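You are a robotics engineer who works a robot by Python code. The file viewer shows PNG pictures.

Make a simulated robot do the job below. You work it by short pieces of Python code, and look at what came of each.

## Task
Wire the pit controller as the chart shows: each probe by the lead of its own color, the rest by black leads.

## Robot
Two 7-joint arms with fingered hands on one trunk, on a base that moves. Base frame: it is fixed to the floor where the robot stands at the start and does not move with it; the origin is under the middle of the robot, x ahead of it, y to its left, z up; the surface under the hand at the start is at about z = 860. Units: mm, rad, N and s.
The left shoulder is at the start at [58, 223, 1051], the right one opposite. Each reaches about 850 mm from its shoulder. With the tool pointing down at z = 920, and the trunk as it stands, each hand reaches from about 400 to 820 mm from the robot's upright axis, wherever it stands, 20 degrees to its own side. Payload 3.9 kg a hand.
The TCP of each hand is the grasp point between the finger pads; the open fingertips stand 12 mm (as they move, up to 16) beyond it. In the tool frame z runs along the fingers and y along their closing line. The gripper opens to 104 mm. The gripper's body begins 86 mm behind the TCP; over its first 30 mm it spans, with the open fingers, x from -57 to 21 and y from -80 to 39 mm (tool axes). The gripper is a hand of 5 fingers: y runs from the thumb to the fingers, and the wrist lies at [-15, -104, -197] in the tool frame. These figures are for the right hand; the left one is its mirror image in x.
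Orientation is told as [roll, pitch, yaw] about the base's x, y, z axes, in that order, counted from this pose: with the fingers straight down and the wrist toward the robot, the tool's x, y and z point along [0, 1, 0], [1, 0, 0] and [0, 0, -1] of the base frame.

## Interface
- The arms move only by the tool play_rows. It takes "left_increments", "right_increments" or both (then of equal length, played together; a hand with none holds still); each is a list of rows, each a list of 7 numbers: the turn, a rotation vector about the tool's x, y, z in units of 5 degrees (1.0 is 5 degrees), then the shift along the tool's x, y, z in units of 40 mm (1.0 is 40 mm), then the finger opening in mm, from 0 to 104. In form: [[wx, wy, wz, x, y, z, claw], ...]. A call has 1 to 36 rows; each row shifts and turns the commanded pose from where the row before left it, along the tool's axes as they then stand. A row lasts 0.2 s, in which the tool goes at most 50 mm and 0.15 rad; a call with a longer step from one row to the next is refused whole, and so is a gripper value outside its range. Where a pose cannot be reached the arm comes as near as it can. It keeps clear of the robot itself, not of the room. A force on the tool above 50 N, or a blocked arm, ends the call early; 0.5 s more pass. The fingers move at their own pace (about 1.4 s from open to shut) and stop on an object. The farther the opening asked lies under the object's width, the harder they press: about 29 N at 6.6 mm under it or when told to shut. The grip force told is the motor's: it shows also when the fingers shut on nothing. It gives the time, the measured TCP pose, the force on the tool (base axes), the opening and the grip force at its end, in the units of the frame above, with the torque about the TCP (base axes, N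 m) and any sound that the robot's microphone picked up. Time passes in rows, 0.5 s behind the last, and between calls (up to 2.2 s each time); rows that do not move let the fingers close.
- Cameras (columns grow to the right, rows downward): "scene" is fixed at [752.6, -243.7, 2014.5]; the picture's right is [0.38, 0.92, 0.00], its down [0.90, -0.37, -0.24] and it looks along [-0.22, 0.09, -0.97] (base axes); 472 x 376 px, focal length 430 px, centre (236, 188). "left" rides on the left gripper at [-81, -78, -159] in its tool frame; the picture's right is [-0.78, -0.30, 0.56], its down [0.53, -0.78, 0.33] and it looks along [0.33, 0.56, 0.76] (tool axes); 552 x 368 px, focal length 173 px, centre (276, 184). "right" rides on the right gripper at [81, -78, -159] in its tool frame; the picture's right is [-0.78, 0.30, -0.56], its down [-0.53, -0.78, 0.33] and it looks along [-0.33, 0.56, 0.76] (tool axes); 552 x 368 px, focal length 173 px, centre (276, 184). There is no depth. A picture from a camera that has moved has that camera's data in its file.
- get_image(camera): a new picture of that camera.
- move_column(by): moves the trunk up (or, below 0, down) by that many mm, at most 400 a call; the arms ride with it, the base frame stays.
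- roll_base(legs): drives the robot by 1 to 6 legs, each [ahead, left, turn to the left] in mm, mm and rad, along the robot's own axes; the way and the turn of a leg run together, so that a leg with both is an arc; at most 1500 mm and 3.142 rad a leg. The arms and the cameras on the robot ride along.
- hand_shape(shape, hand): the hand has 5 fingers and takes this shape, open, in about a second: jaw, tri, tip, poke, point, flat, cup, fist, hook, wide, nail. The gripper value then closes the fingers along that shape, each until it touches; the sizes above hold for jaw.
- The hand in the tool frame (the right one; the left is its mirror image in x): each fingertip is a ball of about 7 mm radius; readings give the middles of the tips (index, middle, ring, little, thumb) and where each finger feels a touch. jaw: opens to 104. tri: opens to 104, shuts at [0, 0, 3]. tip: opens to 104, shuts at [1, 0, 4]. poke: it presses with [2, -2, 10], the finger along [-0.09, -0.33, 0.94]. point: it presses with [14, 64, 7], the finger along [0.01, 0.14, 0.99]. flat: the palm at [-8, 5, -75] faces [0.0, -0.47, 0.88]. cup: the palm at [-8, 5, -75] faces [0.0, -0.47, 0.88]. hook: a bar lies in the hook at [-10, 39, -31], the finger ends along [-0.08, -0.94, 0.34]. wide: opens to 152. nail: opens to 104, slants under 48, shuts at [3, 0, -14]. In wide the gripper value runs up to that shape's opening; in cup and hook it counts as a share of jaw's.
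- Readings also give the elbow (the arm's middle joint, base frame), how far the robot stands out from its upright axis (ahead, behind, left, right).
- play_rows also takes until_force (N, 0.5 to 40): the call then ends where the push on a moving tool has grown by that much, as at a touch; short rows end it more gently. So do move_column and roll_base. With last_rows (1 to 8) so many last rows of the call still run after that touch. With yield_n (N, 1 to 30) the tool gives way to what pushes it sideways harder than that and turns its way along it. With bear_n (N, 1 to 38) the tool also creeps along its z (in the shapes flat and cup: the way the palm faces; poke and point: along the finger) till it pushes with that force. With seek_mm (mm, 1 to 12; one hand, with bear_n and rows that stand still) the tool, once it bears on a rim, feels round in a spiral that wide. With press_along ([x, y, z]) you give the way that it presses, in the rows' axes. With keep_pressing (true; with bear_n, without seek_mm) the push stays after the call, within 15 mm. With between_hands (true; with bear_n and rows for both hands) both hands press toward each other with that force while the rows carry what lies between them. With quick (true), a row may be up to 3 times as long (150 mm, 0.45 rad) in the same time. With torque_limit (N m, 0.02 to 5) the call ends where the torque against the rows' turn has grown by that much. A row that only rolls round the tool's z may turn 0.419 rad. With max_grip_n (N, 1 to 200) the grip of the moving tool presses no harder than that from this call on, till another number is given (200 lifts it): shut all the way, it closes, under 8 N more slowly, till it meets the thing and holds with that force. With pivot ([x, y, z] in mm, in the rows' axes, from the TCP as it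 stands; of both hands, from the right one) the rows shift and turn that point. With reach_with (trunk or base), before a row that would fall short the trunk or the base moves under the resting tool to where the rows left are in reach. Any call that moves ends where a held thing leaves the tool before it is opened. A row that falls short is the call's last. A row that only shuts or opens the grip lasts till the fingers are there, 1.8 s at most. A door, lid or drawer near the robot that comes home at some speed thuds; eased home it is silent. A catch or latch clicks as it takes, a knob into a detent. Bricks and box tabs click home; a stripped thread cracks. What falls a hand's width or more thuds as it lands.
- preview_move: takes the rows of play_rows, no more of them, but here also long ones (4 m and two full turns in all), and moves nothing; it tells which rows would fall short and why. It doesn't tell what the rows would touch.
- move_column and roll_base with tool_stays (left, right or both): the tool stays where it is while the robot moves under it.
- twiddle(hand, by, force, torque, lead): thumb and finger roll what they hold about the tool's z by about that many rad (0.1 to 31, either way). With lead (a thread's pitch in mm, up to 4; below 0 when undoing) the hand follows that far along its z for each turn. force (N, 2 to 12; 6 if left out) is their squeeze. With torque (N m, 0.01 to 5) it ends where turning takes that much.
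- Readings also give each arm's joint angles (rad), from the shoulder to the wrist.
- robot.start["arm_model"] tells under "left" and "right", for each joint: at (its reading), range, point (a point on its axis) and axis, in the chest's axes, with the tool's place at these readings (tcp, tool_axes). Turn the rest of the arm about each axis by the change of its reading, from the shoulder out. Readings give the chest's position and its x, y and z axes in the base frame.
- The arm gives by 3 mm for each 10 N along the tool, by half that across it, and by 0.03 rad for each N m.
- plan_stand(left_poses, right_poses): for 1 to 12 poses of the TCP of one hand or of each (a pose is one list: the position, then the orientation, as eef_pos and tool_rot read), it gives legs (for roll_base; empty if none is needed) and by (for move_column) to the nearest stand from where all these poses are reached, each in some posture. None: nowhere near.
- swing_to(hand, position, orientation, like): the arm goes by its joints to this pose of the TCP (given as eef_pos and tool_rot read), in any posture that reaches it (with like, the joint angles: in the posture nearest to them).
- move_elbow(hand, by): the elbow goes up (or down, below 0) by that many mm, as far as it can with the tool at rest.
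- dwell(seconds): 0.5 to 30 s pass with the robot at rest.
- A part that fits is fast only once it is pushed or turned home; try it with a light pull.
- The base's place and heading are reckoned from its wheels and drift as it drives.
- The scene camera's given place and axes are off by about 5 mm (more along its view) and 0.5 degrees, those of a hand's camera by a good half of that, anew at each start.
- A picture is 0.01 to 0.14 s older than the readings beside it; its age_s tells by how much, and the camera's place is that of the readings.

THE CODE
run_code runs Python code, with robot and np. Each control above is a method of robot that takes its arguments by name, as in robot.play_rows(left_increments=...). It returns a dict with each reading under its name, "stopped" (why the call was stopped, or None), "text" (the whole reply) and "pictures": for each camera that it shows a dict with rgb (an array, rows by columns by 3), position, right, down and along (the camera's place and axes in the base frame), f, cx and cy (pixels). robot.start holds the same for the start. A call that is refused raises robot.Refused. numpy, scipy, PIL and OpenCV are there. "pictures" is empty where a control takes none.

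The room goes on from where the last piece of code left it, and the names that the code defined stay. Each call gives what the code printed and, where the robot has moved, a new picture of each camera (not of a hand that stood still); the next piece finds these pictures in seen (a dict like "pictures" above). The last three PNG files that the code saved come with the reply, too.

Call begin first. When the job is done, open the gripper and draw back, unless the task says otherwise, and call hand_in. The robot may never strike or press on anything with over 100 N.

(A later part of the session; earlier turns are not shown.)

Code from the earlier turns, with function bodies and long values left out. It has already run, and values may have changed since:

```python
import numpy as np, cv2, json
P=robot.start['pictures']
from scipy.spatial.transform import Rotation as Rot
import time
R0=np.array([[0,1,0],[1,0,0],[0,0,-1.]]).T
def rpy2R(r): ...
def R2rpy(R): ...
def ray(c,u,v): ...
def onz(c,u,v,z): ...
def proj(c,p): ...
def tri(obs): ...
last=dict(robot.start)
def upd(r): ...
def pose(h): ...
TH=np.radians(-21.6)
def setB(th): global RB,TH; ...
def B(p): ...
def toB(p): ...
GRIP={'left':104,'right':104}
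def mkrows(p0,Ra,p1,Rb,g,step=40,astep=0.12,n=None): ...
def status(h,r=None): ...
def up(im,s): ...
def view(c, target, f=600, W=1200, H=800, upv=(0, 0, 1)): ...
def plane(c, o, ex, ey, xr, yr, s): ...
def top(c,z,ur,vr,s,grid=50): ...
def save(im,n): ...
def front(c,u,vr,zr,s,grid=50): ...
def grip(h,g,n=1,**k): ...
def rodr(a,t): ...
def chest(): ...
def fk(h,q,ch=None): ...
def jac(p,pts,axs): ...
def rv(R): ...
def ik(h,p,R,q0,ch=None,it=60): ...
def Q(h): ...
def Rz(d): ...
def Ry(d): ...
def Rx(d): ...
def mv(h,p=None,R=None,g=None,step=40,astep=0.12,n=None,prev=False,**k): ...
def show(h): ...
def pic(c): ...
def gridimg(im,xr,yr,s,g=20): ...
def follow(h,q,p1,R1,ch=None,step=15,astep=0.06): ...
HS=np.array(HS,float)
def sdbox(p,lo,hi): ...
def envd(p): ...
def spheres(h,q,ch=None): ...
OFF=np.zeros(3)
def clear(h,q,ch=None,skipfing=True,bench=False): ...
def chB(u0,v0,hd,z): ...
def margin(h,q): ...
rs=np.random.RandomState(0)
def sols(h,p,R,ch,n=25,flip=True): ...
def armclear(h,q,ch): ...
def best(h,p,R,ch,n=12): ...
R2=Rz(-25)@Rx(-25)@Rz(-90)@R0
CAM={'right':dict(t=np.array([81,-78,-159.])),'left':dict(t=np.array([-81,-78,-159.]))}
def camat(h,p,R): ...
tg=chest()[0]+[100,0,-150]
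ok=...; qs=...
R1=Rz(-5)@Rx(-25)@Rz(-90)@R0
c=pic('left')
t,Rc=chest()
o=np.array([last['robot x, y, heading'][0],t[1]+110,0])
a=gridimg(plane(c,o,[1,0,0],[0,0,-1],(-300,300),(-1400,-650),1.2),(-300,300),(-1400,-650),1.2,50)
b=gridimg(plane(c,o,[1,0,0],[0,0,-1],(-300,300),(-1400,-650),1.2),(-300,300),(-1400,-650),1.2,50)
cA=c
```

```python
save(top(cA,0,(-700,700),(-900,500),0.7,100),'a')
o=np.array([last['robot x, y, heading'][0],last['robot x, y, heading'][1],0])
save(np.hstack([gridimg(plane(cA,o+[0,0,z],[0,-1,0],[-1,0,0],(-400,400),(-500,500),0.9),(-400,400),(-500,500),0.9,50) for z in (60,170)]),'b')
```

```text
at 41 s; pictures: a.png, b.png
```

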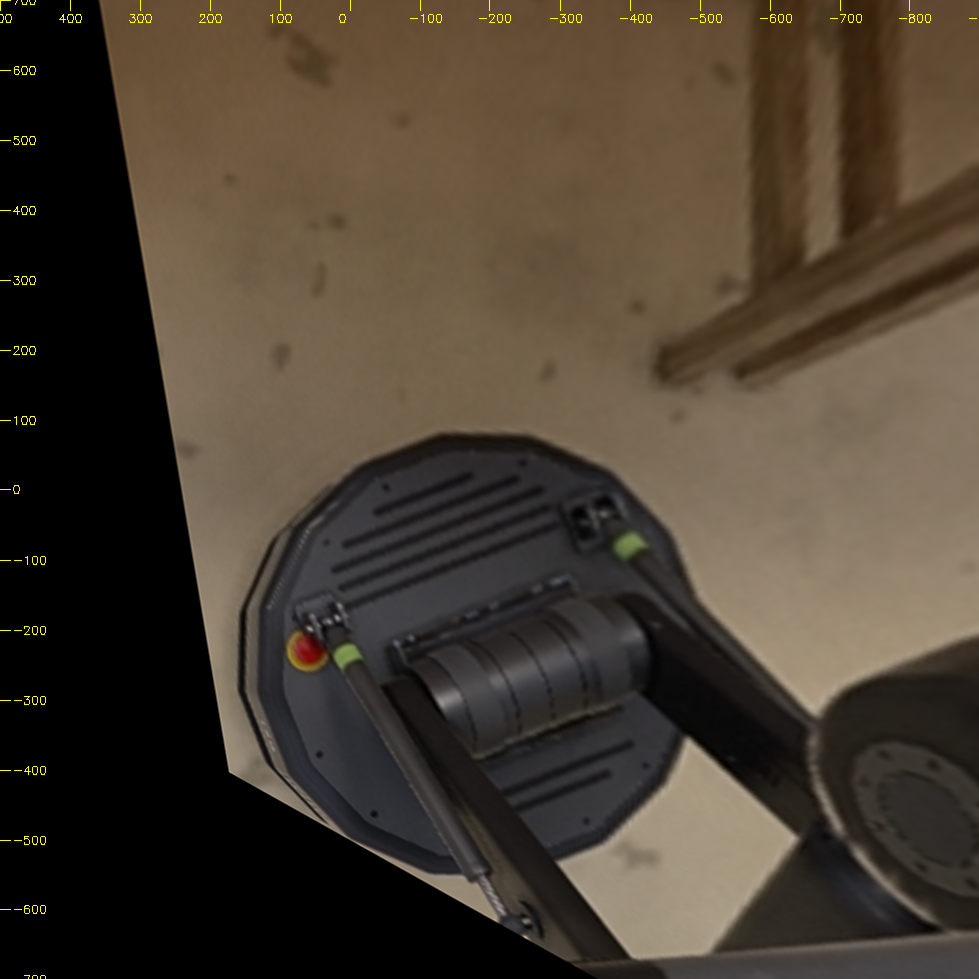

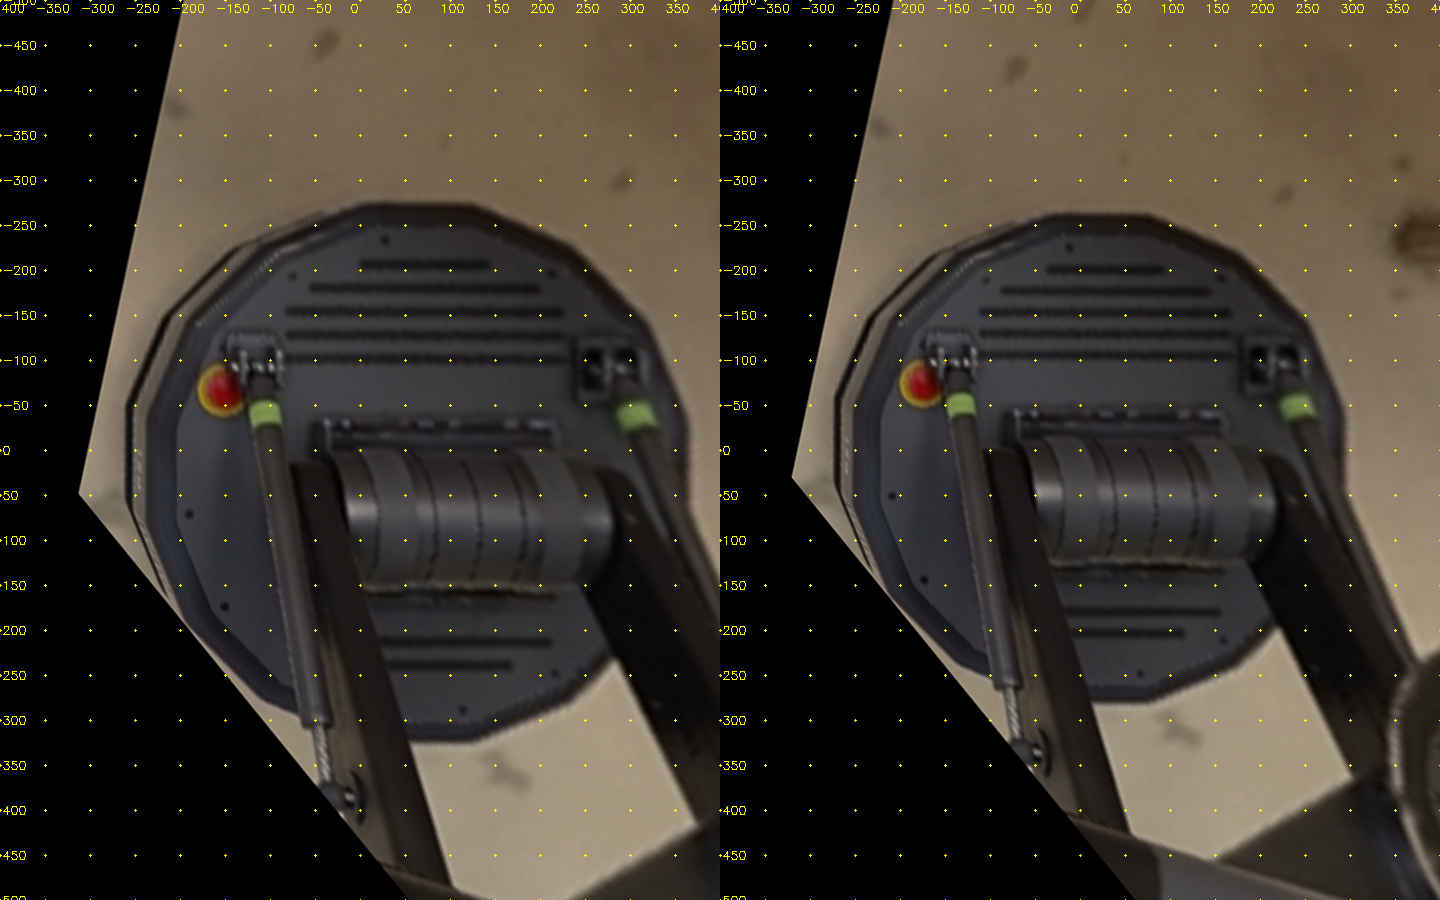

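```python
r=upd(robot.move_column(by=85)); print(r['text'])
ch=chest(); x0=last['robot x, y, heading'][0]
for h,s in [('right',-1),('left',1)]:
    for yaw in (0,45,90):
        p=np.array([x0+430,s*330,1210]); R=Rz(s*yaw)@R0
        ss=sols(h,p,R,ch,30)
        ss.sort(key=lambda q:-margin(h,q))
        for q in ss[:2]: print(h,yaw,q,round(margin(h,q),2),fk(h,q)[2][3]-[x0,0,0])
```

```text
time_s: 42.3
left_eef_pos: [-38.2, 249.0, 1213.5]
left_tool_rot: [0.008, -0.444, -1.663]
left_ft_force: [-0.7, 0.5, -0.3]
left_ft_torque: [-0.01, -0.01, 0.0]
left_gripper_width: 12.2
left_grasp_force: 0.0
left_shape: tri
left_fingertips: [[-7.8, 12.9, 4.4], [9.0, 14.2, 4.4], [25.0, -7.3, -56.2], [36.9, -7.9, -62.3], [-0.3, -14.6, 3.7]]
left_joint angles: [0.286, 0.929, 0.475, 2.215, 2.375, -1.761, -0.562]
left_elbow: [-170.2, 487.8, 1099.4]
right_eef_pos: [187.8, -177.1, 1434.7]
right_tool_rot: [-0.003, -0.001, -0.001]
right_ft_force: [-0.3, -0.6, -0.6]
right_ft_torque: [-0.02, -0.01, -0.02]
right_gripper_width: 14.1
right_grasp_force: 0.1
right_shape: tri
right_fingertips: [[8.9, 14.2, 4.0], [-9.6, 14.6, 3.8], [-24.8, -7.4, -54.6], [-35.9, -8.7, -61.4], [-0.9, -15.4, 2.9]]
right_joint angles: [2.145, 0.618, -1.178, 1.524, -1.653, 1.916, -2.262]
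right_elbow: [-13.4, -397.7, 1432.2]
trunk travel left (down, up): [-390.0, 1.0]
robot x, y, heading: [-252.9, 0.6, -0.0]
stands out: [495.0, 302.0, 566.0, 474.0]
chest position: [-280.8, -0.4, 1274.4]
chest axes: [[1.0, -0.0018, -0.0007], [0.0018, 1.0, -0.0007], [0.0007, 0.0007, 1.0]]
right 0 [ 2.4   1.27 -2.08  2.04 -1.67  1.25 -2.37] 0.47 [  92.07 -530.46 1352.73]
right 0 [ 2.06  1.3  -1.69  2.04 -1.73  1.36 -2.38] 0.47 [ 103.04 -533.23 1323.92]
right 45 [ 2.52  0.97 -2.28  2.04 -1.73  1.54 -1.45] 0.28 [ 135.25 -484.12 1428.2 ]
right 45 [ 2.15  1.07 -1.83  2.04 -1.85  1.76 -1.5 ] 0.25 [ 156.88 -500.75 1367.57]
right 90 [ 2.4   0.71 -2.29  1.79 -1.46  1.83 -0.8 ] 0.17 [ 192.51 -425.38 1456.93]
right 90 [ 2.34  0.75 -2.2   1.79 -1.5   1.89 -0.79] 0.12 [ 197.12 -433.35 1442.6 ]
left 0 [ 2.36  1.28 -2.02  2.05 -1.68  1.28 -2.37] 0.47 [  95.29  532.5  1346.32]
left 0 [ 1.76  1.3  -1.33  2.05 -1.77  1.45 -2.4 ] 0.47 [ 114.72  533.96 1298.9 ]
left 45 [ 2.38  1.02 -2.11  2.05 -1.78  1.64 -1.47] 0.37 [ 145.44  494.45 1401.63]
left 45 [ 2.35  1.03 -2.07  2.05 -1.79  1.66 -1.47] 0.35 [ 147.47  496.01 1396.  ]
left 90 [ 2.41  0.71 -2.31  1.79 -1.45  1.83 -0.79] 0.18 [ 192.69  425.25 1458.42]
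left 90 [ 2.38  0.73 -2.26  1.79 -1.47  1.86 -0.79] 0.15 [ 195.15  429.78 1450.79]
at 42 s; pictures: scene, right, left
```

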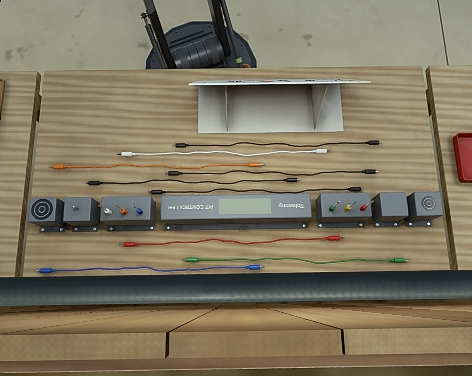

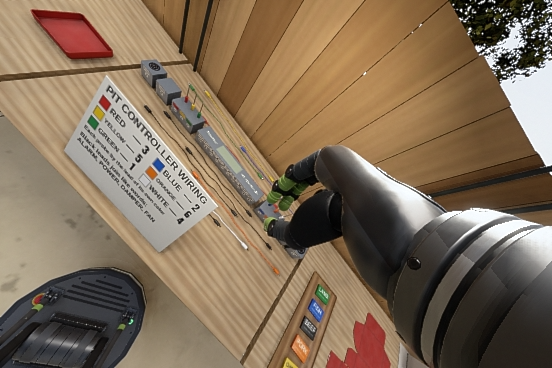

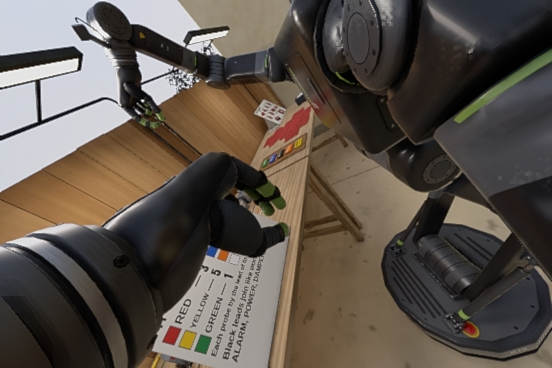

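```python
print(mv('right',[x0+430,-330,1260],Rz(-45)@R0,prev=True))
mv('right',[x0+430,-330,1260],Rz(-45)@R0); show('right')
print(mv('left',[x0+400,250,1330],Rz(-45)@R0,prev=True))
mv('left',[x0+400,250,1330],Rz(-45)@R0); show('left')
try:
    r=upd(robot.swing_to(hand='left',position=[x0+430,330,1260],orientation=list(R2rpy(Rz(45)@R0)),like=[2.45,1.0,-2.1,2.0,-1.75,1.65,-1.47])); show('left')
except robot.Refused as e: print(e)
```

```text
every row is in reach
right fingertips at the last pose, as now bent (base frame): [[195.0, -335.0, 1256.0], [182.0, -348.0, 1256.0], [156.0, -345.0, 1315.0], [147.0, -352.0, 1322.0], [168.0, -321.0, 1257.0]]
right t=45.0 B [ 289.75 -242.03 1258.9 ] rpyB [  0.4    0.06 -23.55] F [-0.39  0.17 -0.3 ] w 14.1 gf 0.0 stop: None
  q [ 2.14  1.04 -1.67  1.96 -1.82  1.87 -1.59] elbowB [ 101.8  -495.63 1373.5 ] base [180.3, -331.7, 1258.9] [0.007, 0.001, -0.788]
every row is in reach
left fingertips at the last pose, as now bent (base frame): [[150.0, 235.0, 1325.0], [162.0, 246.0, 1325.0], [159.0, 272.0, 1385.0], [167.0, 281.0, 1391.0], [136.0, 260.0, 1326.0]]
left t=48.0 B [  45.02  286.17 1330.1 ] rpyB [  0.11   0.11 -23.43] F [ 0.15 -0.37 -0.5 ] w 12.2 gf 0.1 stop: None
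  q [ 1.56  0.94 -0.65  1.79  1.72 -1.82  0.12] elbowB [-212.13  430.11 1291.5 ] base [147.2, 249.5, 1330.1] [0.002, 0.002, -0.786]
left t=54.0 B [  42.77  371.43 1259.9 ] rpyB [ 0.06 -0.06 66.58] F [-0.54  0.   -0.3 ] w 12.2 gf 0.1 stop: None
  q [ 2.43  1.01 -2.02  1.97 -1.71  1.73 -1.55] elbowB [-283.99  415.75 1413.3 ] base [176.5, 329.6, 1259.9] [0.001, -0.001, 0.785]
at 54 s; pictures: scene, right, left
```

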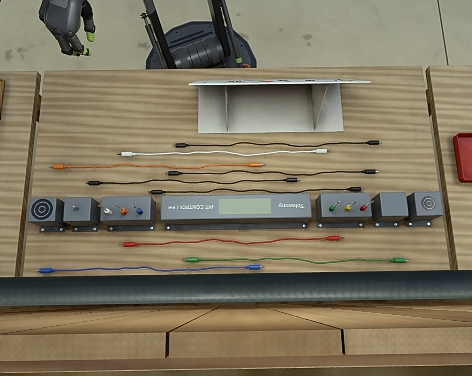

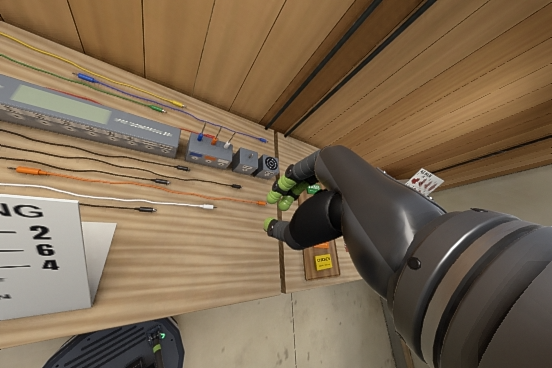

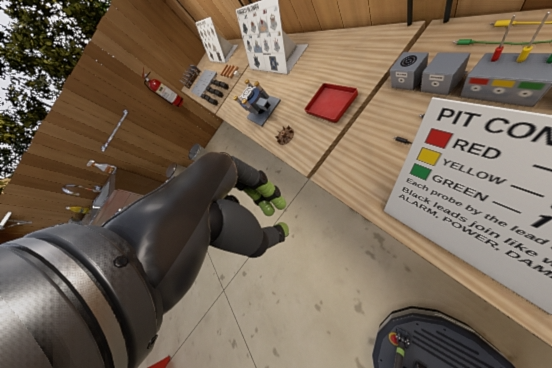

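```python
def baseB():
    x,y,hd=last['robot x, y, heading']; return toB([x,y,0])[:2]+OFF[:2],np.degrees(hd-TH)
print(baseB())
upd(robot.roll_base(legs=[[0,0,float(TH)]])); print(baseB(),last['stopped'])
b,hd=baseB()
upd(robot.roll_base(legs=[[float(-20-b[0]),float(53-b[1]),0]])); print(baseB(),last['stopped'],last['time_s'])
show('left');show('right'); print(toB(chest()[0]))
```

```text
(array([-235.36,  -92.54]), np.float64(21.6))
(array([-234.81,  -93.94]), np.float64(-0.28698777399744585)) None
(array([-27.23,  46.76]), np.float64(-0.5734666715628577)) None 58.3
left t=58.3 B [ 409.59  374.26 1260.4 ] rpyB [ 0.06  0.11 44.58] F [ 0.09 -0.5  -0.4 ] w 12.2 gf 0.1 stop: None
  q [ 2.43  1.01 -2.02  1.97 -1.71  1.73 -1.55] elbowB [ 122.14  535.79 1414.8 ] base [518.6, 197.2, 1260.4] [0.001, 0.002, 0.401]
right t=58.3 B [ 406.44 -287.68 1258.6 ] rpyB [  0.46   0.17 -45.55] F [-0.71 -0.93 -0.2 ] w 14.1 gf 0.1 stop: None
  q [ 2.16  1.04 -1.69  1.96 -1.81  1.86 -1.58] elbowB [ 136.64 -451.61 1372.7 ] base [272.0, -417.1, 1258.6] [0.008, 0.003, -1.172]
[ -51.1    47.31 1277.2 ]
at 58 s; pictures: scene, right, left
```

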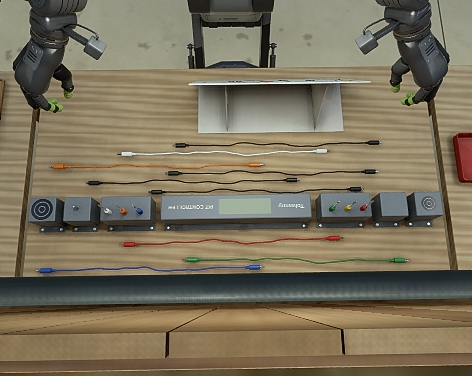

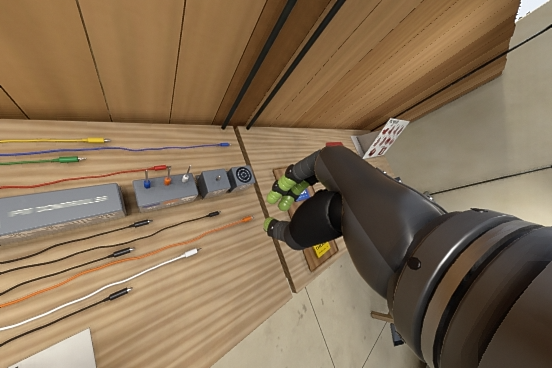

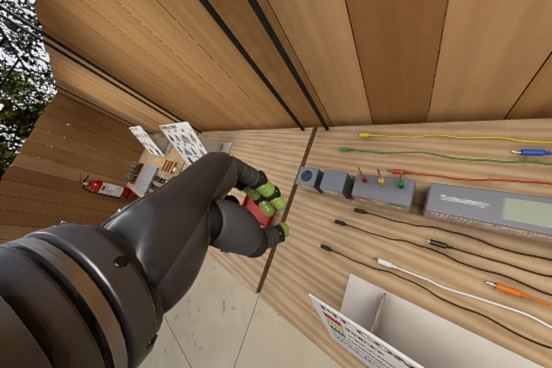

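```python
upd(robot.roll_base(legs=[[92,5,0.008]],until_force=8)); print(baseB(),last['stopped'],last['time_s'])
show('left');show('right'); print(toB(chest()[0]))
L=pic('left');Rr=pic('right')
save(top(L,865,(100,850),(-550,650),1.2),'a'); save(top(Rr,865,(100,850),(-550,650),1.2),'b')
```

```text
(array([66.17, 55.35]), np.float64(-0.17239621497128113)) None 60.9
left t=60.9 B [ 495.15  382.54 1261.9 ] rpyB [-0.17  0.   44.92] F [-0.15 -0.17  0.  ] w 12.2 gf 0.1 stop: None
  q [ 2.43  1.01 -2.02  1.97 -1.71  1.73 -1.55] elbowB [ 211.07  540.99 1416.1 ] base [601.2, 173.4, 1261.9] [-0.003, 0.0, 0.407]
right t=60.9 B [ 496.51 -280.74 1260.  ] rpyB [  0.4    0.17 -45.21] F [ 0.59 -0.41  0.1 ] w 14.1 gf 0.0 stop: None
  q [ 2.16  1.04 -1.69  1.96 -1.81  1.86 -1.58] elbowB [ 225.02 -445.01 1377.8 ] base [358.3, -443.8, 1260.0] [0.007, 0.003, -1.166]
[  37.73   51.4  1277.  ]
at 61 s; pictures: scene, right, left, a.png, b.png
```

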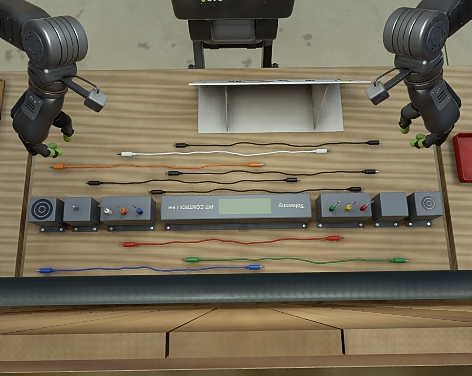

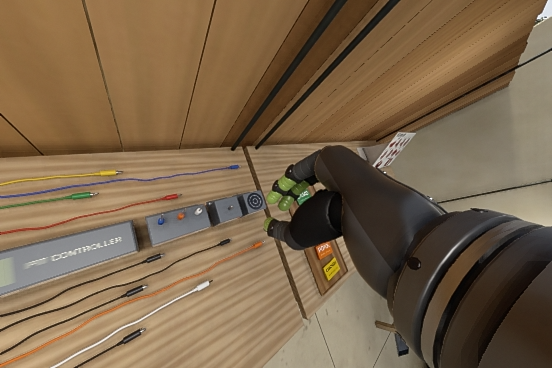

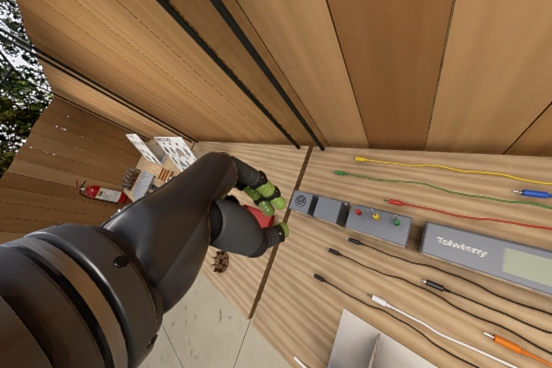

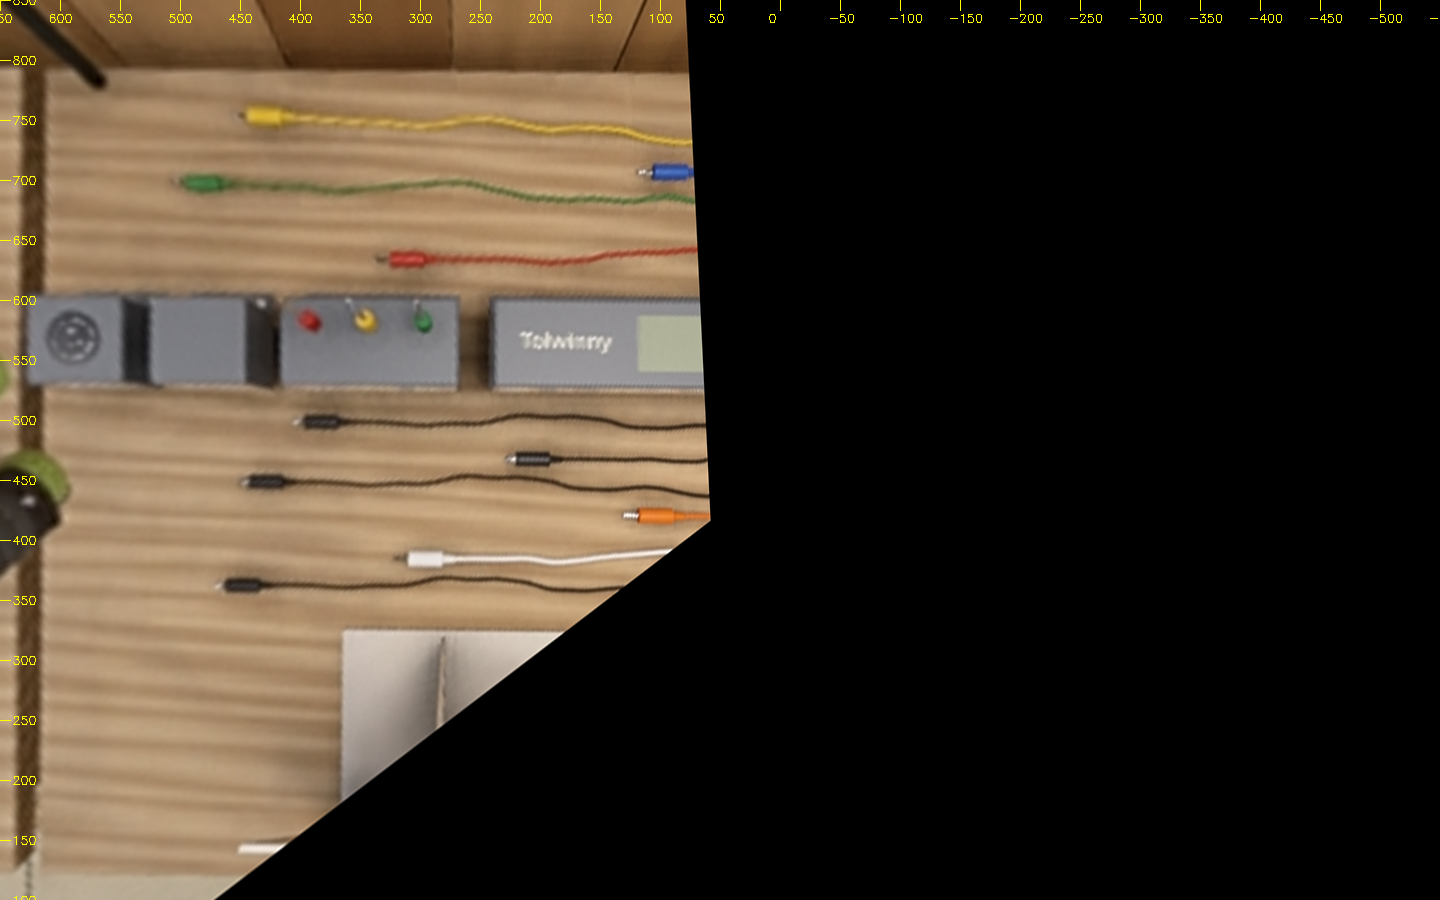

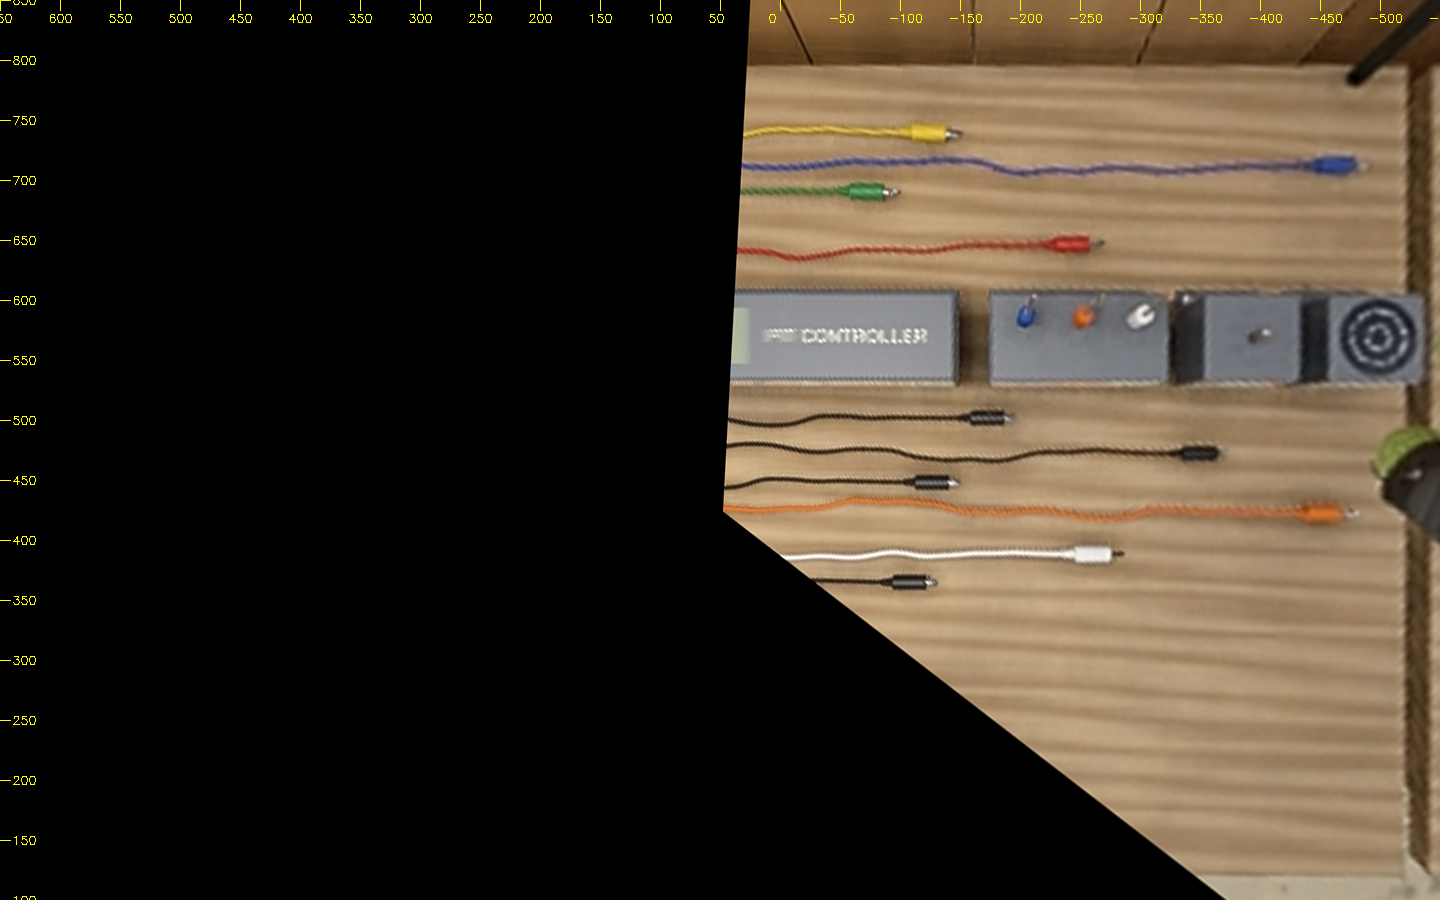

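```python
for h,c in [('left',L),('right',Rr)]:
    p,R=pose(h); print(h,R.T@(np.array(c['position'])-p),np.degrees(rv((R.T@np.array([c['right'],c['down'],c['along']]).T)@CAM[h]['R'].T)))
    print(fk(h,Q(h))[0]-p)
r=robot.get_image(camera='left'); print(r['text'], {k:v for k,v in r['pictures']['left'].items() if k!='rgb'}); print({k:v for k,v in L.items() if k!='rgb'})
for i in range(3):
    r=upd(robot.dwell(seconds=0.5)); print(r['left_eef_pos'],r['left_tool_rot'],r['right_eef_pos'],r['left_joint angles'],r['chest position'],pic('left')['position'])
for i in range(4):
    r=upd(robot.play_rows(left_increments=[[0,0,0,0,0,0.1*(-1)**i,14]])); print(r['left_eef_pos'],r['left_tool_rot'],r['right_eef_pos'],r['left_joint angles'],r['chest position'],pic('left')['position'],list(r['pictures'].keys()))
```

```text
left [ -79.97  -79.57 -157.16] [-0.08  0.1  -0.05]
[-0.38  0.96  0.6 ]
right [  82.99  -78.86 -157.79] [-0.21  0.09  0.04]
[0.13 1.01 1.15]
taken {'position': array([ 559.6,   68.9, 1419.3]), 'right': array([ 0.04, -0.83, -0.55]), 'down': array([-0.92,  0.18, -0.33]), 'along': array([ 0.38,  0.52, -0.76]), 'f': 172.8, 'cx': 276.0, 'cy': 184.0, 'age_s': 0.02}
{'position': array([ 559.6,   68.9, 1419.3]), 'right': array([ 0.04, -0.83, -0.55]), 'down': array([-0.92,  0.18, -0.33]), 'along': array([ 0.38,  0.52, -0.76]), 'f': 172.8, 'cx': 276.0, 'cy': 184.0, 'age_s': 0.02}
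[602.2, 172.8, 1259.2] [-0.001, 0.002, 0.407] [360.1, -443.6, 1257.9] [2.424, 1.009, -2.016, 1.97, -1.712, 1.726, -1.553] [54.4, 35.2, 1276.0] [ 562.4   67.6 1419.3]
[602.1, 172.8, 1259.3] [-0.001, 0.002, 0.407] [360.0, -443.6, 1257.9] [2.424, 1.009, -2.016, 1.97, -1.712, 1.726, -1.553] [54.4, 35.2, 1276.0] [ 562.3   67.5 1419.3]
[602.1, 172.8, 1259.3] [-0.001, 0.002, 0.407] [360.0, -443.6, 1257.9] [2.426, 1.009, -2.016, 1.97, -1.712, 1.726, -1.553] [54.3, 35.2, 1276.0] [ 562.3   67.5 1419.3]
[600.5, 173.4, 1256.1] [-0.001, 0.0, 0.407] [360.0, -443.5, 1257.9] [2.421, 1.014, -2.018, 1.981, -1.717, 1.723, -1.546] [54.3, 35.3, 1276.0] [ 561.3   67.6 1416.4] []
[601.8, 173.2, 1260.3] [-0.001, 0.002, 0.407] [359.9, -443.6, 1257.9] [2.423, 1.009, -2.014, 1.97, -1.712, 1.726, -1.553] [54.3, 35.2, 1276.0] [ 561.6   67.3 1417.9] []
[602.7, 175.3, 1254.9] [-0.001, 0.002, 0.407] [360.1, -443.5, 1257.9] [2.416, 1.016, -2.018, 1.977, -1.721, 1.721, -1.548] [54.4, 35.3, 1276.0] [ 561.6   67.7 1414.1] []
[601.5, 172.9, 1259.0] [-0.003, 0.002, 0.407] [359.9, -443.6, 1257.9] [2.421, 1.012, -2.011, 1.97, -1.714, 1.726, -1.553] [54.3, 35.2, 1276.0] [ 562.5   68.5 1418.6] []
at 66 s; pictures: scene
```

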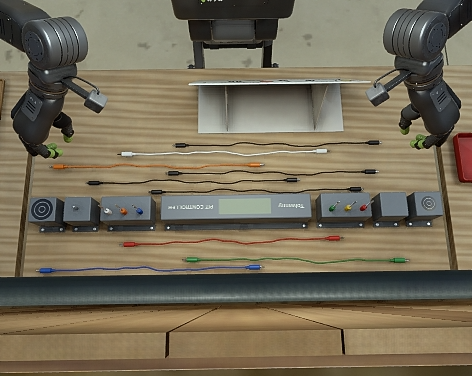

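```python
def orth(R): return Rot.from_matrix(R).as_matrix()
CAM['right']['t']=np.array([81,-78,-159.]); CAM['left']['t']=np.array([-81,-78,-159.])
for h in CAM: CAM[h]['R']=orth(CAM[h]['R'])
EST={}
def cam2tool(h,c):
    A=orth(np.array([c['right'],c['down'],c['along']]).T); R=A@CAM[h]['R'].T
    return np.array(c['position'])-R@CAM[h]['t'],R
LOG=[]
def meas(h):
    c=pic(h); p1,R1=pose(h); p2,R2=cam2tool(h,c)
    R=R1@Rot.from_rotvec(rv(R1.T@R2)*.5).as_matrix()
    return (p1+p2)/2,R,c,p1,p2
def reset(h):
    p,R,c,_,_=meas(h); EST[h]=dict(p=p,R=R,var=.5,c=c)
def fuse(h,dp,dR,q=0.1):
    e=EST[h]; e['p']=e['p']+dp; e['R']=e['R']@dR; e['var']+=q+(np.linalg.norm(dp)/200)**2+np.linalg.norm(rv(dR))**2*.5
    p,R,c,p1,p2=meas(h); inn=p-e['p']; w=rv(e['R'].T@R)
    LOG.append((h,inn.copy(),np.degrees(w),p1-p2))
    k=e['var']/(e['var']+.45)
    if np.linalg.norm(inn)>3.5 or np.linalg.norm(w)>0.012: k=1; e['var']=.45
    else: e['var']*=(1-k)
    e['p']=e['p']+k*inn; e['R']=orth(e['R']@Rot.from_rotvec(k*w).as_matrix()); e['c']=c; e['inn']=inn
    return inn
def est(h): return toB(EST[h]['p']),RB.T@EST[h]['R']
def play(h,rows,**k):
    e=EST[h]; p=np.zeros(3); R=e['R'].copy()
    for r in rows:
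        p=p+R@np.array(r[3:6])*40; R=R@Rot.from_rotvec(np.array(r[:3])*np.radians(5)).as_matrix()
    r=upd(robot.play_rows(**{h+'_increments':rows},**k)); GRIP[h]=rows[-1][6]
    if r['stopped'] or any(a in k for a in ('bear_n','yield_n','seek_mm')): reset(h)
    else: fuse(h,p,e['R'].T@R)
    return r
def simB(h,q,pB,R_B,step=15):
    qs,ok=follow(h,q,B(pB),RB@R_B,step=step,astep=step/250)
    return qs,ok,min(clear(h,x) for x in qs),min(margin(h,x) for x in qs)
class Stop(Exception): pass
def go(h,pB=None,R_B=None,g=None,step=35,astep=0.11,minclear=15,chunk=5,v=True,**k):
    if pB is None: pB=est(h)[0]
    if R_B is None: R_B=est(h)[1]
    pB=np.asarray(pB,float); g=GRIP[h] if g is None else g
    while True:
        qs,ok,cl,mg=simB(h,Q(h),pB,R_B)
        if cl[0]<minclear: raise Stop(f'clearance {cl} ok={ok} margin={mg:.2f}')
        rows=mkrows(EST[h]['p'],EST[h]['R'],B(pB),RB@R_B,g,step,astep)
        if not ok or mg<0.03:
            t=robot.preview_move(**{h+'_increments':rows})['text']
            if 'every row is in reach' not in t: raise Stop(t)
        part=rows[:chunk] if len(rows)>chunk+1 else rows
        r=play(h,part,**k)
        if r['stopped']: st(h); raise Stop(r['stopped'])
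        if np.linalg.norm(EST[h]['inn'])>6: st(h); raise Stop('off by %s'%EST[h]['inn'])
        if len(part)==len(rows): break
    if v: st(h)
def st(h):
    p,R=est(h)
    print(h[0],'t=%.0f'%last['time_s'],p.round(1),'rpy',np.degrees(R2rpy(R)).round(1),'F',toB(last[h+'_ft_force']).round(1),'w',last[h+'_gripper_width'],'gf',last[h+'_grasp_force'],'q',Q(h),clear(h,Q(h)),last['stopped'] or '')
for h in CAM: reset(h); st(h)
# hand mask
MP=np.array([(255,228),(268,186),(286,160),(328,138),(455,198),(552,200),(552,368),(402,368),(378,298),(338,252),(288,258)],np.int32)
MASK={'right':cv2.fillPoly(np.zeros((368,552),np.uint8),[MP],1)}; MASK['left']=MASK['right'][:,::-1].copy()
def vis(h,c,pB):
    m=proj(c,B(pB))
    if (B(pB)-c['position'])@c['along']<20: return False
    return 12<m[0]<540 and 12<m[1]<356 and not MASK[h][int(m[1]),int(m[0])]
def reso(c,pB):
    m=proj(c,B(pB)); J=np.array([proj(c,B(pB+d))-m for d in np.eye(3)[1:]])
    return np.linalg.svd(J)[1].min()
def handclear(h,pB,R_B):
    hs=HS.copy()
    if h=='left': hs[:,0]*=-1
    C=pB+hs[:,:3]@R_B.T; return min(float((d-hs[:,3]).min()) for d in envd(C).values())
def search(h,vs,N=6000,top=4):
    s=1 if h=='left' else -1; T=[np.array([530,v,z]) for v in vs for z in (892,918)]; out=[]
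    for i in range(N):
        yaw=s*rs.uniform(-30,80); R=Rz(yaw)@Ry(-rs.uniform(-10,75))@Rx(rs.uniform(-40,40))@R0
        cp=np.array([rs.uniform(300,470),np.mean(vs)+rs.uniform(-200,200),rs.uniform(920,1100)]); p=cp-R@CAM[h]['t']
        c=camat(h,B(p),RB@R)
        if not all(vis(h,c,t) for t in T): continue
        if handclear(h,p,R)<30: continue
        out.append((min(reso(c,t) for t in T),p,R))
    out.sort(key=lambda a:-a[0]); res=[]
    for sc,p,R in out[:150]:
        b=best(h,B(p),RB@R,chest(),n=0) if False else None
        ss=sols(h,B(p),RB@R,chest(),6)
        ss=[(min(clear(h,q)[0],200*margin(h,q)),q) for q in ss]
        if ss and max(a for a,_ in ss)>28:
            a,q=max(ss,key=lambda x:x[0]); res.append((sc,p,R,q)); print(h,vs,'res %.2f'%sc,p.round(),np.degrees(R2rpy(R)).round(),'cam',(p+R@CAM[h]['t']).round(),q,round(a))
            if len(res)>=top: break
    return res
SR={}
for h,vs in [('right',(-445,-355)),('right',(-272,-192)),('right',(-116,-41)),('right',(-3,33)),('left',(460,550)),('left',(297,376)),('left',(146,220)),('left',(70,108))]:
    SR[vs]=search(h,vs,top=2)
```

```text
r t=66 [ 497.9 -279.7 1257.6] rpy [  0.4   0.1 -45.2] F [ 0.4  0.5 -0.1] w 14.1 gf 0.1 q [ 2.16  1.04 -1.69  1.96 -1.81  1.86 -1.58] (210.8, 'probe', 'hand') 
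l t=66 [ 495.5  382.7 1259.3] rpy [-0.1  0.1 45. ] F [-0.6  0.3 -0.7] w 12.2 gf 0.0 q [ 2.42  1.01 -2.01  1.97 -1.71  1.73 -1.55] (200.2, 'chart', 'hand') 
right (-445, -355) res 1.11 [ 592. -488.  983.] [-37. -34.  26.] cam [ 424. -391. 1005.] [ 0.03  0.65  0.33  1.54 -1.99  0.46  2.06] 87
right (-445, -355) res 1.08 [ 582. -446.  984.] [-19. -45.  27.] cam [ 397. -395. 1017.] [ 0.02  0.64  0.39  1.46 -1.39  0.64  1.75] 73
right (-272, -192) res 0.99 [ 540. -340. 1029.] [ -2. -56.   8.] cam [ 358. -277. 1052.] [ 0.1   1.43 -0.76  1.93  1.84  0.72 -0.59] 48
right (-272, -192) res 0.98 [ 488. -346.  981.] [-32. -61.   7.] cam [ 353. -207.  958.] [ 0.5   1.23 -1.47  1.99  2.05  1.51 -1.19] 58
right (-116, -41) res 1.06 [ 507. -207.  998.] [-20. -64.  14.] cam [ 338. -112.  981.] [ 0.07  0.96 -0.88  2.06  1.81  1.07 -1.32] 39
right (-116, -41) res 1.01 [ 505. -235.  953.] [ -7. -60.   6.] cam [ 328. -153.  958.] [-0.32 -0.03  0.28  1.95 -1.27  0.29  1.3 ] 41
right (-3, 33) res 1.37 [ 559.  -86. 1022.] [-20. -61.  20.] cam [ 379.  -12. 1014.] [ 0.49  0.75 -1.19  2.03  2.09  1.1  -1.6 ] 32
right (-3, 33) res 1.26 [ 539.  -85. 1015.] [-16. -73.  25.] cam [354. -37. 979.] [-0.21  0.03 -0.12  1.91 -0.31  0.24  0.25] 50
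left (460, 550) res 1.44 [606. 588. 995.] [ -4. -62. -19.] cam [ 412.  581. 1002.] [ 0.43  1.03 -0.62  0.78  0.24  1.01  0.97] 75
left (460, 550) res 1.25 [575. 623. 951.] [-18. -56.   8.] cam [390. 571. 984.] [ 0.35  1.18 -0.93  0.98  0.92  0.84  0.66] 48
left (297, 376) res 1.52 [587. 428. 998.] [-32. -69.  12.] cam [394. 402. 988.] [ 0.48  1.15 -1.18  1.46  1.31  0.99  0.1 ] 38
left (297, 376) res 1.29 [ 562.  456. 1002.] [ 17. -66. -29.] cam [371. 420. 983.] [-0.14  0.53  0.28  1.59 -0.58  0.53  1.06] 60
left (146, 220) res 0.45 [482. 246. 958.] [-27. -61. -30.] cam [313. 343. 976.] [-0.09  0.73 -0.26  1.63 -0.35  0.76  1.26] 30
left (146, 220) res 0.35 [543. 202. 983.] [ 35.   9. -26.] cam [ 417.   87. 1078.] [ 1.81  0.4  -2.22  1.92 -2.31  1.25 -2.05] 62
left (70, 108) res 0.48 [ 573.  152. 1007.] [ 37. -21.  -6.] cam [ 454.    5. 1053.] [ 1.72  0.13 -2.24  1.82 -2.54  1.69 -1.41] 32
left (70, 108) res 0.44 [562. 214. 974.] [ 13. -17.   5.] cam [ 459.   89. 1083.] [ 1.62  0.55 -2.13  1.99 -2.69  1.45 -1.31] 34
at 66 s; pictures: none, as the robot has not moved
```

```python
def search2(h,vs,N=6000,top=2,tries=120,q0=None):
    s=1 if h=='left' else -1; T=[np.array([530,v,z]) for v in vs for z in (892,918)]; out=[]
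    for i in range(N):
        yaw=s*rs.uniform(-30,80); R=Rz(yaw)@Ry(-rs.uniform(-10,60))@Rx(rs.uniform(-50,50))@R0
        cp=np.array([rs.uniform(300,470),np.mean(vs)+rs.uniform(-200,200),rs.uniform(950,1100)]); p=cp-R@CAM[h]['t']
        c=camat(h,B(p),RB@R)
        if not all(vis(h,c,t) for t in T): continue
        if handclear(h,p,R)<30: continue
        out.append((min(reso(c,t) for t in T),p,R))
    out.sort(key=lambda a:-a[0]); res=[]
    for sc,p,R in out[:tries]:
        qs,ok,cl,mg=simB(h,Q(h) if q0 is None else q0,p,R,step=30)
        if ok and cl[0]>25 and mg>0.08 and qs[:,5].min()>0.35:
            res.append((sc,p,R,qs[-1])); print(h,vs,'res %.2f'%sc,p.round(),np.degrees(R2rpy(R)).round(),'cam',(p+R@CAM[h]['t']).round(),qs[-1],cl)
            if len(res)>=top: break
    return res
t0=time.time()
for h,vs in [('right',(-445,-355)),('right',(-272,-192)),('right',(-116,-41)),('right',(-3,33)),('left',(460,550)),('left',(297,376)),('left',(182,220)),('left',(70,146))]:
    SR[vs]=search2(h,vs)
print(time.time()-t0)
```

```text
right (-272, -192) res 0.70 [ 385. -316.  902.] [ -9. -13. -51.] cam [ 400. -166. 1025.] [ 1.42  1.02 -2.24  2.24 -2.7   1.77 -0.77] (84.6, 'chart', 'wrist')
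right (-116, -41) res 0.54 [ 432. -227.  923.] [-11.   8. -23.] cam [ 420. -103. 1073.] [ 1.54  0.98 -2.08  2.18 -2.41  1.4  -1.4 ] (57.3, 'probe', 'hand')
right (-116, -41) res 0.52 [ 465. -243.  959.] [-13.  -5.  -5.] cam [ 386. -120. 1087.] [ 1.59  1.1  -2.12  2.26 -2.73  1.29 -1.61] (41.3, 'probe', 'hand')
right (-3, 33) res 0.66 [ 618.    4. 1027.] [-39. -21.  27.] cam [ 455.  104. 1066.] [ 1.7   0.19 -2.16  1.77 -2.78  1.42 -1.7 ] (54.9, 'chart', 'wrist')
right (-3, 33) res 0.55 [ 612.  -71. 1026.] [-43.  -2.  26.] cam [ 465.   44. 1083.] [ 1.74  0.34 -2.11  1.78 -2.52  1.35 -2.09] (71.0, 'probe', 'hand')
left (297, 376) res 0.61 [536. 495. 969.] [ 29.  -2. -21.] cam [ 405.  387. 1065.] [ 1.93  1.31 -2.43  1.92 -2.67  0.66 -2.38] (53.0, 'probe', 'hand')
left (297, 376) res 0.50 [392. 541. 931.] [-13.  -9.  16.] cam [ 303.  471. 1090.] [ 2.03  2.04 -2.44  1.99 -2.2   0.44 -2.53] (34.1, 'chart', 'cam')
left (182, 220) res 0.46 [ 556.  214. 1040.] [ 40.  -8. -27.] cam [ 404.  107. 1098.] [ 1.94  0.45 -2.33  2.11 -2.62  1.34 -1.76] (32.3, 'chart', 'wrist')
left (182, 220) res 0.45 [ 568.  217. 1009.] [ 31. -11. -24.] cam [ 420.  116. 1087.] [ 1.86  0.53 -2.32  2.06 -2.71  1.23 -1.67] (37.6, 'chart', 'wrist')
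left (70, 146) res 0.43 [584.  66. 997.] [ 19. -20. -23.] cam [ 427.   -7. 1087.] [ 1.76  0.2  -2.24  1.85 -2.73  1.2  -1.38] (40.7, 'chart', 'wrist')
left (70, 146) res 0.42 [563.  69. 978.] [ 40.  -4. -28.] cam [ 412.  -37. 1041.] [ 1.77 -0.03 -2.28  1.72 -2.4   1.34 -1.73] (33.6, 'chart', 'wrist')
194.1920416355133
at 66 s; pictures: none, as the robot has not moved
```

```python
def Rrpy(r): return rpy2R(np.radians(r))
VIEWS=[]
def snap(h,n=1):
    cs=[pic(h) for _ in range(n)]; c=dict(cs[0])
    if n>1: c['rgb']=np.mean([x['rgb'].astype(float) for x in cs],0).round().astype(np.uint8)
    e=EST[h]; cc=camat(h,e['p'],e['R']); cc['rgb']=c['rgb']; cc['h']=h; cc['p']=e['p'].copy(); cc['R']=e['R'].copy(); cc['raw']=cs[0]['position']; cc['q']=Q(h); cc['t']=last['time_s']
    return cc
go('right',[385,-316,930],Rrpy([-9,-13,-51]))
c=snap('right',4); VIEWS.append(c)
save(np.vstack([front(c,530,(-500,-150),(850,945),4),front(c,530,(-150,200),(850,945),4)]),'a')
for l in LOG: print(l)
```

```text
r t=69 [ 385.2 -315.8  929.8] rpy [ -8.9 -13.2 -51. ] F [-0.   0.6  1.2] w 14.1 gf 0.1 q [ 1.49  1.06 -2.23  2.32 -2.67  1.82 -0.81] (83.0, 'chart', 'wrist') 
('right', array([ 1.49, -0.01,  1.43]), array([0.14, 0.04, 0.13]), array([ 0.  , -0.03, -0.45]))
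('right', array([ 0.37,  0.15, -0.3 ]), array([-0.23,  0.06,  0.06]), array([-1.6 , -0.03,  0.8 ]))
at 69 s; pictures: scene, right, a.png
```

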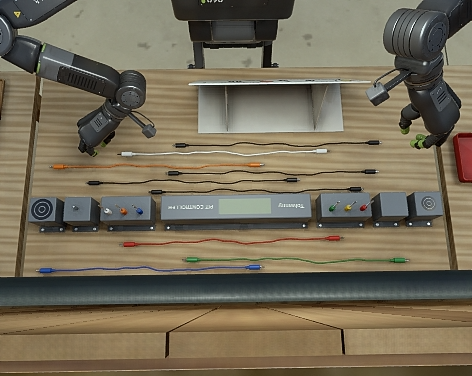

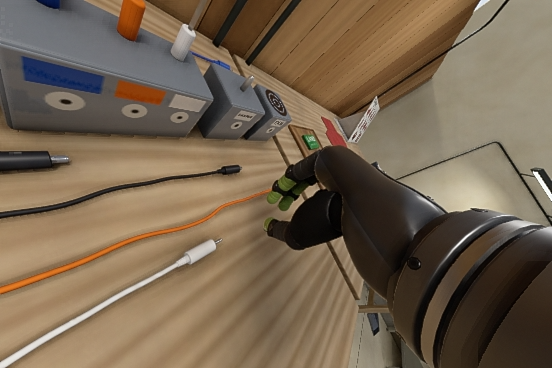

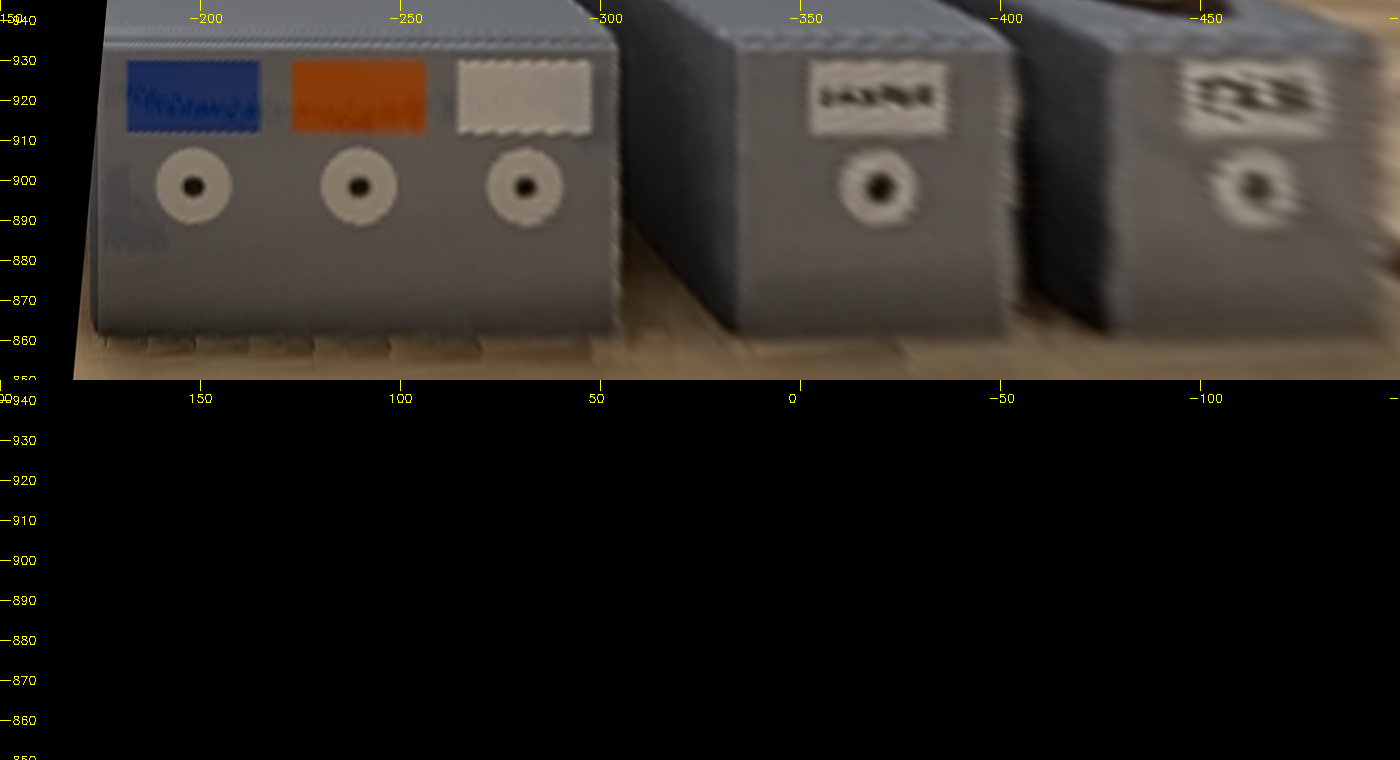

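```python
def campose(h,cp,rpy):
    R=Rrpy(rpy); return np.array(cp,float)-R@CAM[h]['t'],R
def trial(h,seq,q=None):
    q=Q(h) if q is None else q
    for p,R in seq:
        qs,ok,cl,mg=simB(h,q,np.array(p,float),R,step=25); q=qs[-1]
        c=camat(h,B(p),RB@R); vv=[v for v in SV if vis(h,c,np.array([530,v,900]))]
        print(h[0],np.round(p),np.degrees(R2rpy(R)).round(),ok,cl,round(mg,2),q,'sees',vv[:1],vv[-1:], 'res %.2f'%max([0]+[reso(c,np.array([530,v,915])) for v in vv]))
    return q
SV=[550,460,376,337,297,220,182,146,108,70,33,-3,-41,-79,-116,-198,-240,-281,-370,-464]
seqR=[campose('right',*a) for a in [((400,-300,1070),(-9,-5,-35)),((420,-110,1075),(-10,0,-20)),((440,-40,1070),(-20,0,-35)),((450,40,1075),(-25,0,-35)),((460,110,1080),(-30,0,-30))]]
trial('right',seqR)
seqL=[campose('left',*a) for a in [((400,450,1080),(10,0,30)),((400,400,1070),(10,-5,40)),((430,280,1075),(20,0,30)),((440,170,1075),(20,0,35)),((450,70,1075),(25,0,35))]]
trial('left',seqL);
```

```text
r [ 414. -438.  933.] [ -9.  -5. -35.] True (115.1, 'chart', 'wrist') 0.09 [ 1.73  1.54 -2.29  2.11 -2.71  1.14 -1.55] sees [-281] [-464] res 0.95
r [ 457. -238.  932.] [-10.   0. -20.] True (52.2, 'probe', 'hand') 0.15 [ 1.65  0.96 -2.21  2.19 -2.54  1.35 -1.33] sees [-41] [-240] res 0.87
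r [ 429. -192.  948.] [-20.   0. -35.] True (11.9, 'chart', 'wrist') 0.25 [ 1.6   0.66 -2.09  2.14 -2.22  1.76 -1.07] sees [-41] [-281] res 0.84
r [ 433. -120.  965.] [-25.   0. -35.] True (7.1, 'chart', 'wrist') 0.11 [ 1.58  0.4  -2.    1.99 -2.03  1.89 -1.05] sees [33] [-240] res 0.78
r [453. -59. 983.] [-30.   0. -30.] True (23.1, 'chart', 'wrist') 0.06 [ 1.59  0.19 -1.95  1.8  -1.96  1.94 -1.18] sees [108] [-198] res 0.73
l [414. 582. 937.] [10.  0. 30.] True (65.9, 'chart', 'wrist') 0.08 [ 2.05  1.67 -2.49  1.99 -2.53  1.02 -1.94] sees [550] [460] res 0.72
l [400. 540. 935.] [10. -5. 40.] True (17.5, 'chart', 'wrist') 0.0 [ 1.99  1.54 -2.57  2.15 -2.71  1.25 -1.47] sees [550] [376] res 1.08
l [432. 432. 953.] [20.  0. 30.] True (-22.7, 'chart', 'wrist') 0.0 [ 1.91  1.04 -2.48  2.19 -2.42  1.43 -1.36] sees [460] [297] res 0.72
l [429. 322. 953.] [20.  0. 35.] True (-2.3, 'chart', 'wrist') 0.13 [ 1.76  0.68 -2.28  2.17 -2.18  1.63 -1.04] sees [376] [182] res 0.74
l [433. 230. 965.] [25.  0. 35.] True (5.8, 'chart', 'wrist') 0.24 [ 1.7   0.36 -2.14  2.01 -1.95  1.77 -0.99] sees [337] [70] res 0.82
at 69 s; pictures: none, as the robot has not moved
```

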